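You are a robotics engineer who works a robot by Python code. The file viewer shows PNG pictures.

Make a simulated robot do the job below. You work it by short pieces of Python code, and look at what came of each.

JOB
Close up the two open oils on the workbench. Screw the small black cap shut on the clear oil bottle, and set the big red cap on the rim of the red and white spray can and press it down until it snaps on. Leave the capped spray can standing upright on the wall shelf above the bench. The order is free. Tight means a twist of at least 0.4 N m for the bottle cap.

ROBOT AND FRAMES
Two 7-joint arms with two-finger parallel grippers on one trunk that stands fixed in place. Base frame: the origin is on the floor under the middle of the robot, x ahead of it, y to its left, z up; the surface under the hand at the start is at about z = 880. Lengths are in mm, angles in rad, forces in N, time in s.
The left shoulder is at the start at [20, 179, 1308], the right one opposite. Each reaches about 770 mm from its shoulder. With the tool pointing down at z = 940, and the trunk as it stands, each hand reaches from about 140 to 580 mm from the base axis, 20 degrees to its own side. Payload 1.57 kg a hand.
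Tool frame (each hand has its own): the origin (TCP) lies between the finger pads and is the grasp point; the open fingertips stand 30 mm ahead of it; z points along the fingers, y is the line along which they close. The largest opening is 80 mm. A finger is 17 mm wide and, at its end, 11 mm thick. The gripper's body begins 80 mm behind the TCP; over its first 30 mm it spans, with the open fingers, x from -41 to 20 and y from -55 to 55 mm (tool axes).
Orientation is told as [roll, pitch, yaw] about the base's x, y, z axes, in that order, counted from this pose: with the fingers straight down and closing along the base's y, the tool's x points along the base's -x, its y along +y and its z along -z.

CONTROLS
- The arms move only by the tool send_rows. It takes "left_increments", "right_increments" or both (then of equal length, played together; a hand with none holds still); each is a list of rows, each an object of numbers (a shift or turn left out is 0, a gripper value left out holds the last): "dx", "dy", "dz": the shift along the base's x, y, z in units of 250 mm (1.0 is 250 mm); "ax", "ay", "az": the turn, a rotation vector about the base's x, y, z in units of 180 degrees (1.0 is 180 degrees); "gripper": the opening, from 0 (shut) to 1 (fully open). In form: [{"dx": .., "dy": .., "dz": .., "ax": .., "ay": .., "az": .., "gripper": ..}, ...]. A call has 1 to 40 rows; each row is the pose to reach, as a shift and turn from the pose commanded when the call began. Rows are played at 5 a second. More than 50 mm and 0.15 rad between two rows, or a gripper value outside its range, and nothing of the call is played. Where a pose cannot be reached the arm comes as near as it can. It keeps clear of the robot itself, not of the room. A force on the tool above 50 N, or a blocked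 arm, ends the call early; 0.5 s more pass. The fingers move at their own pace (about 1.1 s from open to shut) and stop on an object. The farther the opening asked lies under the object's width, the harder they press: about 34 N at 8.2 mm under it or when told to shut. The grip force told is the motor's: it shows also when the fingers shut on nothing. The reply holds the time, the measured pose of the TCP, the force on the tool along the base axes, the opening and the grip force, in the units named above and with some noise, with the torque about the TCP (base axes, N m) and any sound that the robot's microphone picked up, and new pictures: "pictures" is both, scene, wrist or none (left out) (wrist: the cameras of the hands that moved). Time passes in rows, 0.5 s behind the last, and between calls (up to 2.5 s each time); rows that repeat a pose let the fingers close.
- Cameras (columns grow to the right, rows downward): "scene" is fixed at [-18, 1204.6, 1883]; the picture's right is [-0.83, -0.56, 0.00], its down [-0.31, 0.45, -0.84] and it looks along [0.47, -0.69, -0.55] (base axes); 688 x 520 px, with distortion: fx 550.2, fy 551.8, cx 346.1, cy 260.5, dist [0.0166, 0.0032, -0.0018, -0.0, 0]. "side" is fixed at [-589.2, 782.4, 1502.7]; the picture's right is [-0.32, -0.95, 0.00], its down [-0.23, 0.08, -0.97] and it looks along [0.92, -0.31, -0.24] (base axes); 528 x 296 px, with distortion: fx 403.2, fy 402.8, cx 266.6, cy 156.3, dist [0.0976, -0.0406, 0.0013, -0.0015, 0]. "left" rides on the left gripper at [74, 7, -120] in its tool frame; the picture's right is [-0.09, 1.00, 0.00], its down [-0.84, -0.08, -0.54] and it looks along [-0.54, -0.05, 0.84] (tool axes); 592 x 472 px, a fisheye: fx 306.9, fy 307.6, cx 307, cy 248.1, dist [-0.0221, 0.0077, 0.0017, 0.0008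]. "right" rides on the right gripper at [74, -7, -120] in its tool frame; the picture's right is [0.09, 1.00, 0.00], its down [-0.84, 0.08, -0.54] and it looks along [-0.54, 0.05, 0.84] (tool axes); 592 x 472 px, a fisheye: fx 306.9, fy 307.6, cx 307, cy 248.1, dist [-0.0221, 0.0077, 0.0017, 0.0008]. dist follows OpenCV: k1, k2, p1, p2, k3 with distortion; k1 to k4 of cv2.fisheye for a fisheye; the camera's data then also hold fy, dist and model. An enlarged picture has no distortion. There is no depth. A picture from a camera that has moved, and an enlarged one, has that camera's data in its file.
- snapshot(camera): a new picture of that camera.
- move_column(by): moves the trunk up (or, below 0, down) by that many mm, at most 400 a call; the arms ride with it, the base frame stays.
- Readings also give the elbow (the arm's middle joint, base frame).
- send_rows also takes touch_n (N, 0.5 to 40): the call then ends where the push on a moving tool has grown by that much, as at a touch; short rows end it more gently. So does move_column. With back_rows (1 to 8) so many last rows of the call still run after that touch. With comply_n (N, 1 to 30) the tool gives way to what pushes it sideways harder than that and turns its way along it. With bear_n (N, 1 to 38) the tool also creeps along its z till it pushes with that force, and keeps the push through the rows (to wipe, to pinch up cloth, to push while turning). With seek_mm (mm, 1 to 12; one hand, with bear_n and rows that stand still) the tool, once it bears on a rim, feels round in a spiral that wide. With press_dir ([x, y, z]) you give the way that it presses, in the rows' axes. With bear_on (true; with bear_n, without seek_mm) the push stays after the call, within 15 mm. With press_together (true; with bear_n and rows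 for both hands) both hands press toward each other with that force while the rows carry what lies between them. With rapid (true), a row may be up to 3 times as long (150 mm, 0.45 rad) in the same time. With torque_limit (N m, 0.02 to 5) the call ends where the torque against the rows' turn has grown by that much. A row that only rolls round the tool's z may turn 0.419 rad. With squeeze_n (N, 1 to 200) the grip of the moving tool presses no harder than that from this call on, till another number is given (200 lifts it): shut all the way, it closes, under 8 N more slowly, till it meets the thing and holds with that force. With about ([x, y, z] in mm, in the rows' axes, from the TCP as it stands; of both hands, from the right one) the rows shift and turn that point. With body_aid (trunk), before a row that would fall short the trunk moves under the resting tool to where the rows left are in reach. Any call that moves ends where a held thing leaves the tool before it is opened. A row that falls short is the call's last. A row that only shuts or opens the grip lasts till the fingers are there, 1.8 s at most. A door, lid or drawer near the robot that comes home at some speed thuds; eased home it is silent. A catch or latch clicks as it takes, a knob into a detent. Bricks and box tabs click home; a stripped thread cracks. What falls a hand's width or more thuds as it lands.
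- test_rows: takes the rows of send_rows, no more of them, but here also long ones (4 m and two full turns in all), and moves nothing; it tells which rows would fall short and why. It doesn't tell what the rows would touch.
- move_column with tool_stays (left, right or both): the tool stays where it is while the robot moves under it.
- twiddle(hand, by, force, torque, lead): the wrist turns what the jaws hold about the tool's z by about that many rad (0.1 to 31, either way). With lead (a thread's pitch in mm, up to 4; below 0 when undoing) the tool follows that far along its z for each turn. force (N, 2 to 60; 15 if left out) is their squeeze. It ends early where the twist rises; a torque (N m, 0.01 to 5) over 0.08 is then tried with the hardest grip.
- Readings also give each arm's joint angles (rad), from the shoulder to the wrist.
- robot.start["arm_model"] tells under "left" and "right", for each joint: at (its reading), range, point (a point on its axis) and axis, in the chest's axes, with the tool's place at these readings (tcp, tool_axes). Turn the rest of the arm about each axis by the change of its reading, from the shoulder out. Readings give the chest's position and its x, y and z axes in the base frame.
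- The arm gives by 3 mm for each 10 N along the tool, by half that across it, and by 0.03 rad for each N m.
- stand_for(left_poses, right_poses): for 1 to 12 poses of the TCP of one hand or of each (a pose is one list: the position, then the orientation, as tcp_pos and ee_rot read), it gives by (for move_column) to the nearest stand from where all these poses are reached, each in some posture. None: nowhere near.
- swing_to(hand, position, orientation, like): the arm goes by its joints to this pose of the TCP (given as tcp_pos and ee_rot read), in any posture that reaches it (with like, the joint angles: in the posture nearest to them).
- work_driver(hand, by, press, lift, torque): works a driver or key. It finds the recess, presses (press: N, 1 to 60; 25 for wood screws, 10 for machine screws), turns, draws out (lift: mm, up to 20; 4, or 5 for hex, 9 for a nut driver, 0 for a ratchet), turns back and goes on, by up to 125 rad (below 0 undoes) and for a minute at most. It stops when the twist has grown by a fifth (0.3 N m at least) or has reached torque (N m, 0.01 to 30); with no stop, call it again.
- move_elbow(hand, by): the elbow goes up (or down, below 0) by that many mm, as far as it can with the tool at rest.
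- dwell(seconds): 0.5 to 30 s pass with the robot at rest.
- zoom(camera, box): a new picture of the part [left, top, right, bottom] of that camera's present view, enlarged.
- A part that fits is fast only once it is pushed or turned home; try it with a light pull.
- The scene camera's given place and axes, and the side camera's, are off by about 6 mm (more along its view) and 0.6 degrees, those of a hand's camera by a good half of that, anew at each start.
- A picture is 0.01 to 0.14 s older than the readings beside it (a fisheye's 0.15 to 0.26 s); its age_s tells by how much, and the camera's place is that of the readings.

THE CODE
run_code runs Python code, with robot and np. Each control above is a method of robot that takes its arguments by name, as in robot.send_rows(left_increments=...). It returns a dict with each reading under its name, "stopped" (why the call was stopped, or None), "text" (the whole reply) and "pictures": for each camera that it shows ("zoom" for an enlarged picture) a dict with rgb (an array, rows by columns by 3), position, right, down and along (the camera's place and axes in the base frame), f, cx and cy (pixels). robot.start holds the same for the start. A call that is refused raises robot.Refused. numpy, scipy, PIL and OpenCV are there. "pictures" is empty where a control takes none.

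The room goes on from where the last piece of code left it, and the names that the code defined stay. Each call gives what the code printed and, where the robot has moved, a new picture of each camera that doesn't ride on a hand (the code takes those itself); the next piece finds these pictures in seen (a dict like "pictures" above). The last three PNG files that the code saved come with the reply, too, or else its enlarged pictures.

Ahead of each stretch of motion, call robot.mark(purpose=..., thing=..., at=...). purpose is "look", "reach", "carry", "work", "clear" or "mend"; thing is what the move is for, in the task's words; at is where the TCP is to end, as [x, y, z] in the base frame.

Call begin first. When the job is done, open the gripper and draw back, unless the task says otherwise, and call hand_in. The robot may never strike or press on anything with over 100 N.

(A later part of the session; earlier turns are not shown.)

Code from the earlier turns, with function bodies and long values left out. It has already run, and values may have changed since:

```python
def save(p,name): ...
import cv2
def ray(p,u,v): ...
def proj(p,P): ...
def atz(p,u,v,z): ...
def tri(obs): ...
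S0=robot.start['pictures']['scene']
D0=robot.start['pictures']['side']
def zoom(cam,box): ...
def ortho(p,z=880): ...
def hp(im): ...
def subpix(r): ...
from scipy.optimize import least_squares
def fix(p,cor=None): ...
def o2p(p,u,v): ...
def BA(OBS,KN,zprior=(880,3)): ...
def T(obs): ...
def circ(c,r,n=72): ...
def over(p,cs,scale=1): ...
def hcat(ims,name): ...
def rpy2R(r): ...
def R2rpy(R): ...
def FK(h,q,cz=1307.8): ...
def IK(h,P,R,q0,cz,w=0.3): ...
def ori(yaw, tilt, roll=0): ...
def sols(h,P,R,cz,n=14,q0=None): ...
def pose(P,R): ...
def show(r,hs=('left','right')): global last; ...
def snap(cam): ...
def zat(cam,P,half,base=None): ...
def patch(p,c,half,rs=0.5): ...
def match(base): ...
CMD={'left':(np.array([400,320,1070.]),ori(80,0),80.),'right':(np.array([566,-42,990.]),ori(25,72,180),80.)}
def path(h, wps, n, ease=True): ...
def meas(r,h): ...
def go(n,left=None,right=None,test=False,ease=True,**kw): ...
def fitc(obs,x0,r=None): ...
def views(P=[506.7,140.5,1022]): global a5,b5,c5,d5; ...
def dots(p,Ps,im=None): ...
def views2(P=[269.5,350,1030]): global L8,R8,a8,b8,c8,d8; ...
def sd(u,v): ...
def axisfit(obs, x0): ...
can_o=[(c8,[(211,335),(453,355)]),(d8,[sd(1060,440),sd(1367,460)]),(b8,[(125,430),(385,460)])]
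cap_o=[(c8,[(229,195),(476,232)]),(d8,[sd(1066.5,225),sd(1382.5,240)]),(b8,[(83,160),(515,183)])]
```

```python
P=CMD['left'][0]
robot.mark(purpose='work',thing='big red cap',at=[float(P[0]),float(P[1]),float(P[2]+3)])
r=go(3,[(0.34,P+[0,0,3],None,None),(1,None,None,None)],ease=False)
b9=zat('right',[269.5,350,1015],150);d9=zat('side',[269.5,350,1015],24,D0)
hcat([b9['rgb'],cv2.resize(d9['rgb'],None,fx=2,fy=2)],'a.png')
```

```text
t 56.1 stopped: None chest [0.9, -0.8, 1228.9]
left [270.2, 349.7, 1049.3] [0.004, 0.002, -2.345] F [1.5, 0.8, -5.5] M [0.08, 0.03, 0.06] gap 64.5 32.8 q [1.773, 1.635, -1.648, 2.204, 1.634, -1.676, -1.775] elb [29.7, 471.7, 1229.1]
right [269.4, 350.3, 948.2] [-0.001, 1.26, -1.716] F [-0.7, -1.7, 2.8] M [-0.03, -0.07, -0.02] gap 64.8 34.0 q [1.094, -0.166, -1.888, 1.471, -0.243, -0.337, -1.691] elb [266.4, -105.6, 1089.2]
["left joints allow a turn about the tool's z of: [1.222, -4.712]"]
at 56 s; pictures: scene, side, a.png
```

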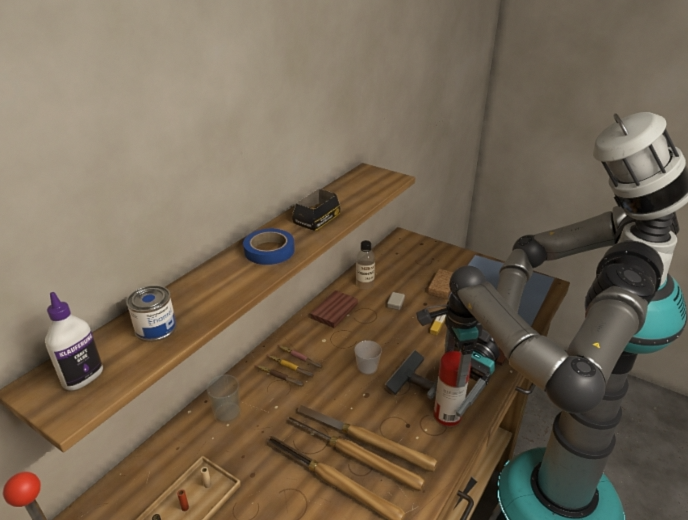

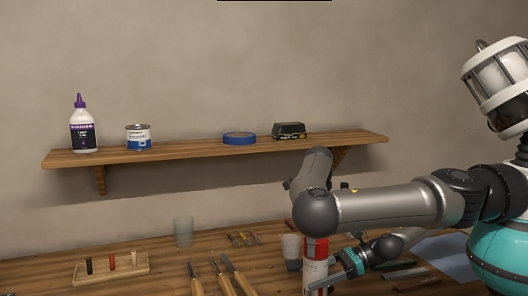

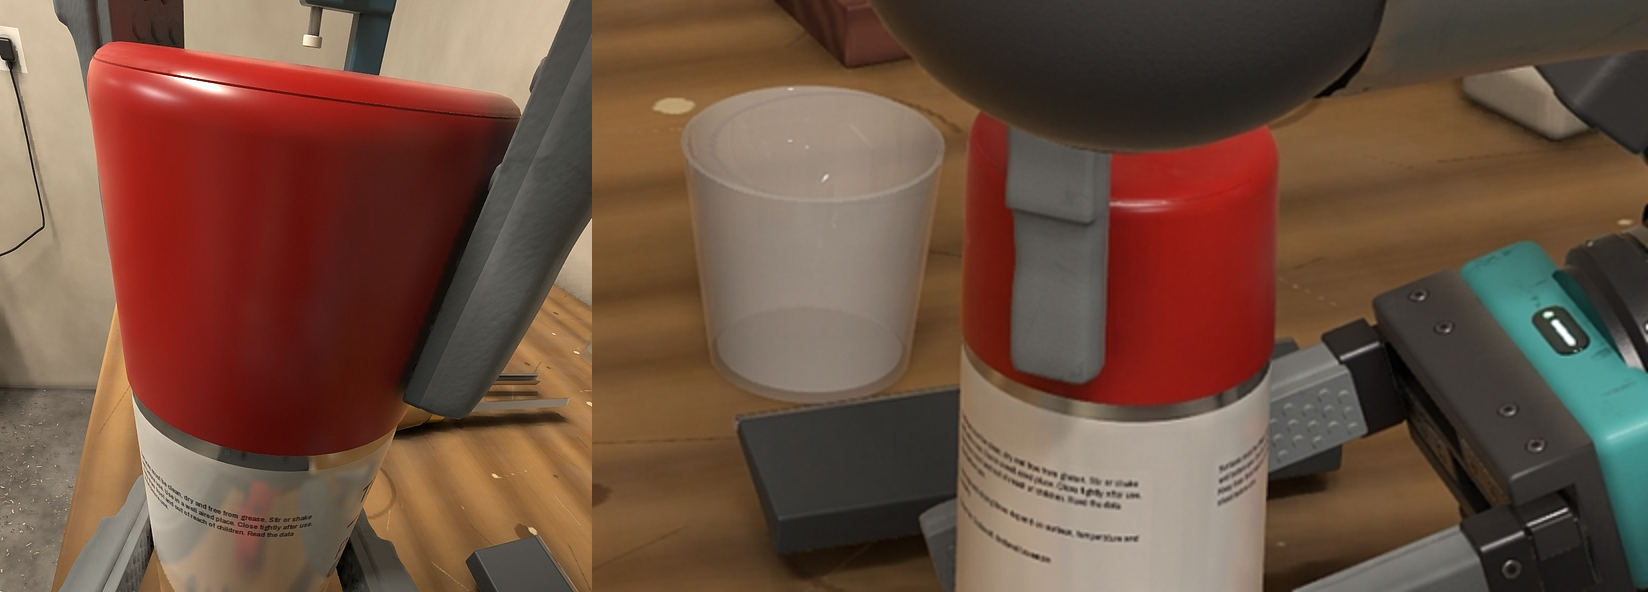

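```python
CMD['left']=(CMD['left'][0],CMD['left'][1],78.)
P=CMD['left'][0]
wl=[(0.055,None,None,80),(0.18,P+[0,2,56],None,None),(0.42,[285,490,1150],None,None),(1,None,None,None)]
wr=[(0.23,None,None,None),(0.35,[285,325,1005],ori(80,72,180),None),(0.58,[410,190,1205],ori(58,72,180),None),(0.75,[535,110,1318],ori(40,72,180),None),(0.93,[678,73,1313],ori(25,72,180),None),(1,[688,70,1296],None,None)]
rows,_=path('right',wr,38);D=np.array([[a['dx'],a['dy'],a['dz']] for a in rows])*250
print(np.linalg.norm(np.diff(D,axis=0),axis=1).max())
t=robot.test_rows(left_increments=path('left',wl,38)[0],right_increments=rows)['text'];print(t)
if t.startswith('every row'):
    robot.mark(purpose='carry',thing='capped spray can',at=[688,70,1289])
    r=go(38,wl,wr)
    R9=snap('right');hcat([R9['rgb'],zat('scene',[688,70,1290],55,S0)['rgb'],zat('side',[688,70,1290],40,D0)['rgb']],'a.png')
```

```text
46.91767377912114
every row is in reach
t 65.0 stopped: None chest [1.1, -0.8, 1229.4]
left [284.9, 491.1, 1148.8] [0.004, 0.0, -2.345] F [-0.7, 0.7, -0.4] M [0.0, 0.02, 0.01] gap 78.9 0.0 q [1.848, 1.583, -1.395, 1.614, 1.592, -2.023, -2.311] elb [43.8, 469.6, 1238.7]
right [691.7, 70.5, 1294.6] [-0.002, 1.258, -2.711] F [0.4, -1.1, -2.9] M [0.02, -0.02, 0.01] gap 64.8 33.7 q [2.009, 0.058, -2.005, 0.862, 1.464, -0.417, -2.403] elb [290.3, -168.9, 1342.2]
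["left joints allow a turn about the tool's z of: [0.698, -5.236]", "right joints allow a turn about the tool's z of: [5.585, -0.524]"]
at 65 s; pictures: scene, side, a.png
```

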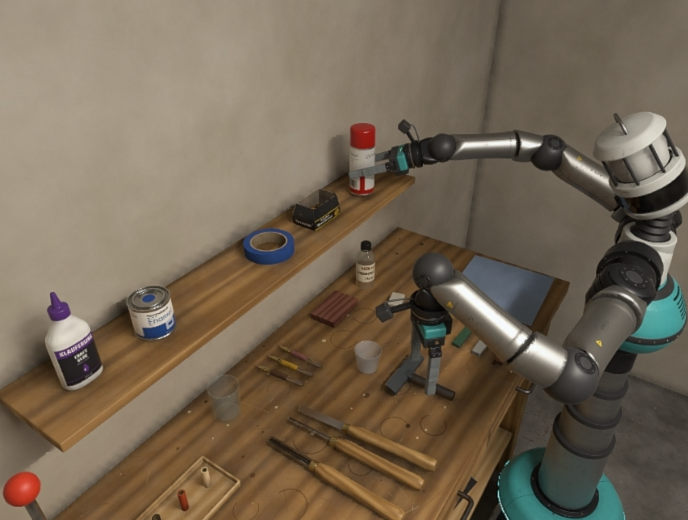

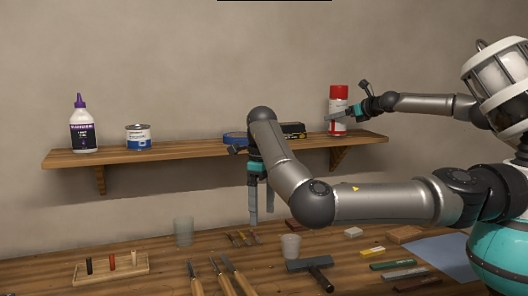

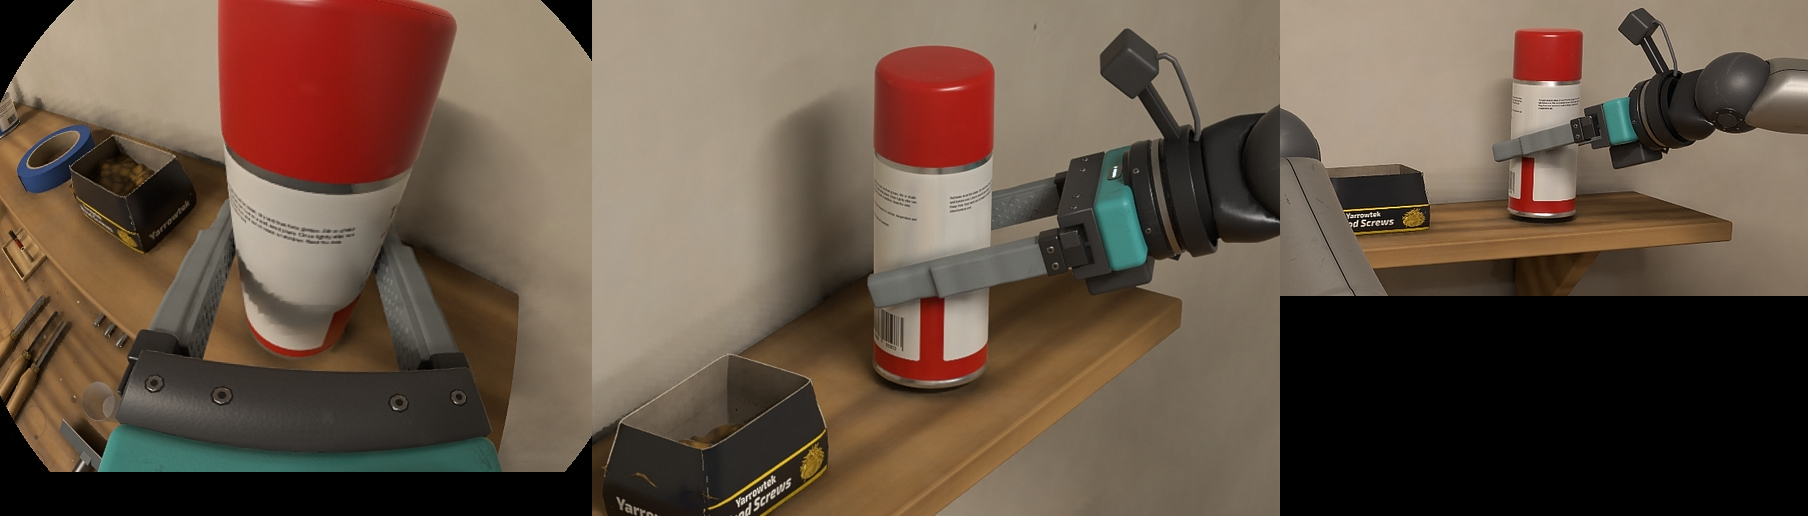

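```python
robot.mark(purpose='carry',thing='capped spray can',at=[690,70,1288])
r=go(5,right=[(1,[688,70,1283],None,None)],ease=False,touch_n=4)
```

```text
t 66.6 stopped: stopped in row 5 (right hand): the force on the tool changed by as much as was asked; the commanded pose now lies on the row's line, as far along as the tool got chest [0.7, -0.9, 1229.4]
left [284.5, 491.1, 1148.8] [0.004, 0.0, -2.345] F [0.1, 0.6, -0.4] M [-0.02, -0.01, 0.02] gap 78.9 0.0 q [1.848, 1.583, -1.395, 1.614, 1.592, -2.023, -2.311] elb [43.8, 469.6, 1238.7]
right [691.2, 69.4, 1287.0] [-0.001, 1.261, -2.713] F [-0.9, -0.3, -0.2] M [0.02, -0.04, 0.04] gap 64.8 33.4 q [2.004, 0.063, -2.018, 0.881, 1.422, -0.403, -2.354] elb [289.9, -172.9, 1340.5]
["right joints allow a turn about the tool's z of: [6.283, -0.698]", "stopped in row 5 (right hand): the force on the tool changed by as much as was asked; the commanded pose now lies on the row's line, as far along as the tool got"]
at 67 s; pictures: scene, side
```

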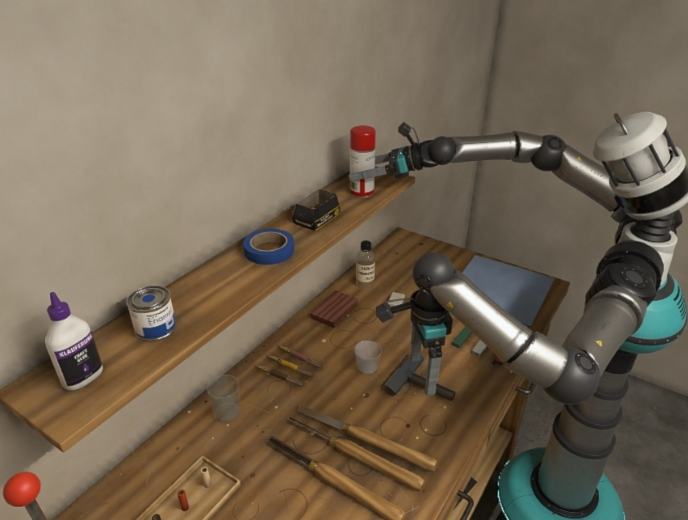

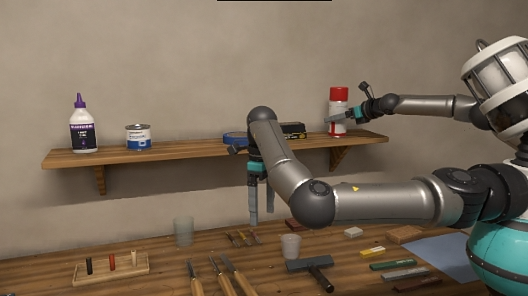

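```python
P,Rr,_=CMD['right'];CMD['right']=(P,Rr,74.)
E=P-140*Rr[:,2]
wr=[(0.22,None,None,80),(1,E,None,None)]
t=robot.test_rows(right_increments=path('right',wr,12)[0])['text'];print(t)
if t.startswith('every row'):
    robot.mark(purpose='clear',thing='capped spray can',at=[float(x) for x in E])
    r=go(12,right=wr)
    hcat([snap('right')['rgb'],zat('scene',[688,70,1290],50,S0)['rgb']],'a.png')
    hcat([zat('scene',[702,20,955],32,S0)['rgb'],zoom('scene',[190,220,590,520])['rgb']],'b.png')
```

```text
every row is in reach
t 70.0 stopped: None chest [0.2, 0.4, 1229.5]
left [284.8, 491.2, 1148.7] [0.004, 0.0, -2.345] F [0.0, -0.2, -0.1] M [-0.03, -0.02, 0.02] gap 78.9 0.0 q [1.848, 1.583, -1.395, 1.614, 1.592, -2.023, -2.311] elb [43.8, 469.6, 1238.7]
right [569.0, 14.5, 1330.5] [-0.003, 1.261, -2.713] F [0.5, 0.0, -0.4] M [-0.02, 0.02, 0.0] gap 79.0 0.1 q [2.323, 0.463, -2.023, 1.676, 1.042, -0.609, -1.834] elb [228.3, -287.8, 1406.3]
["right joints allow a turn about the tool's z of: [6.283, -1.92]"]
at 70 s; pictures: scene, side, a.png, b.png
```

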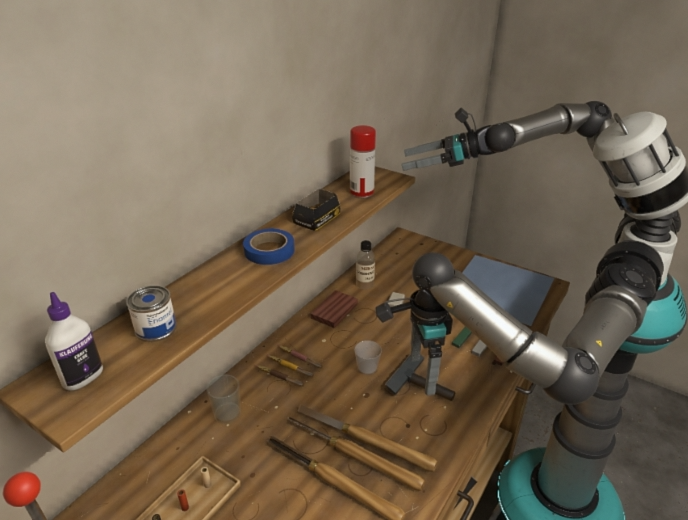

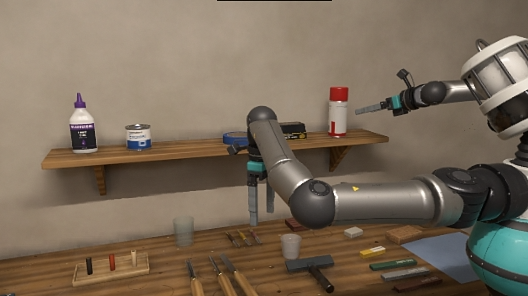

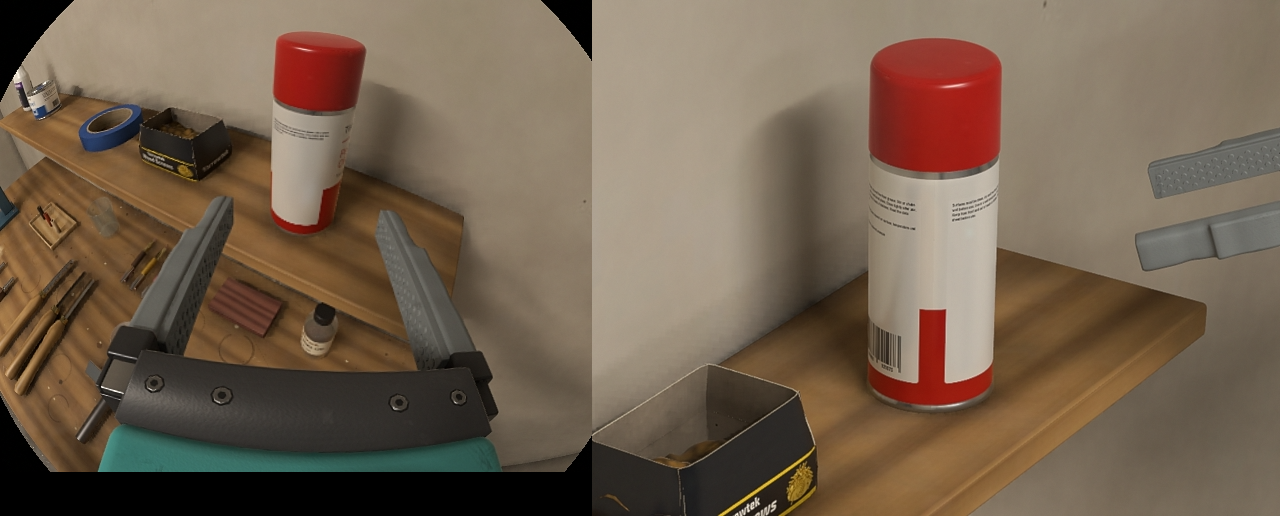

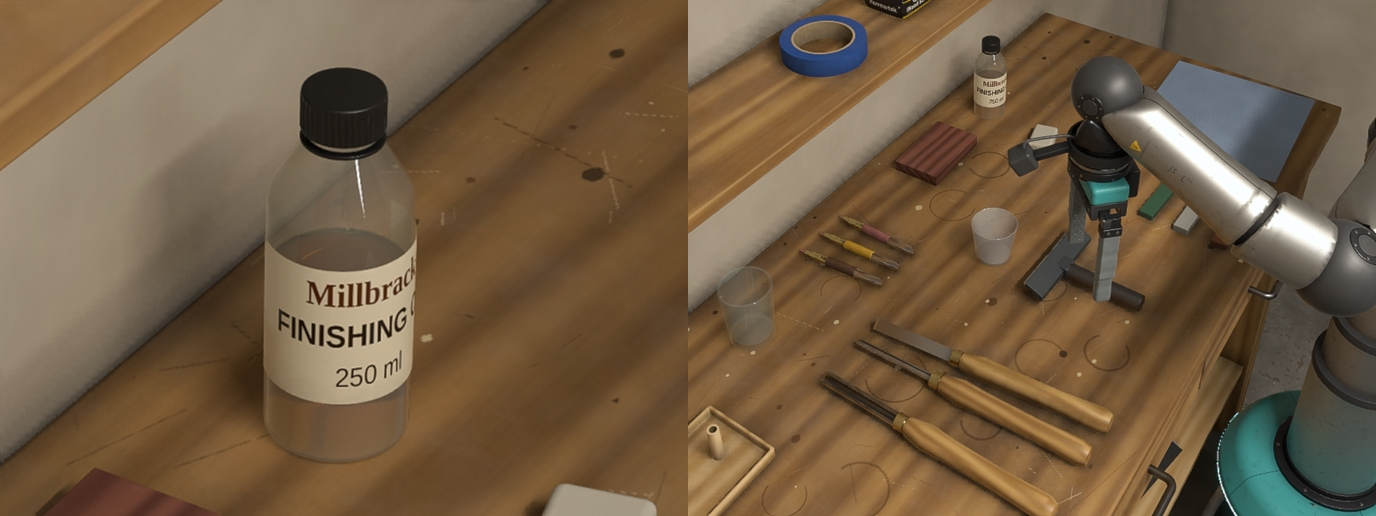

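Request:
hand_in()

```text
Handed in.
```

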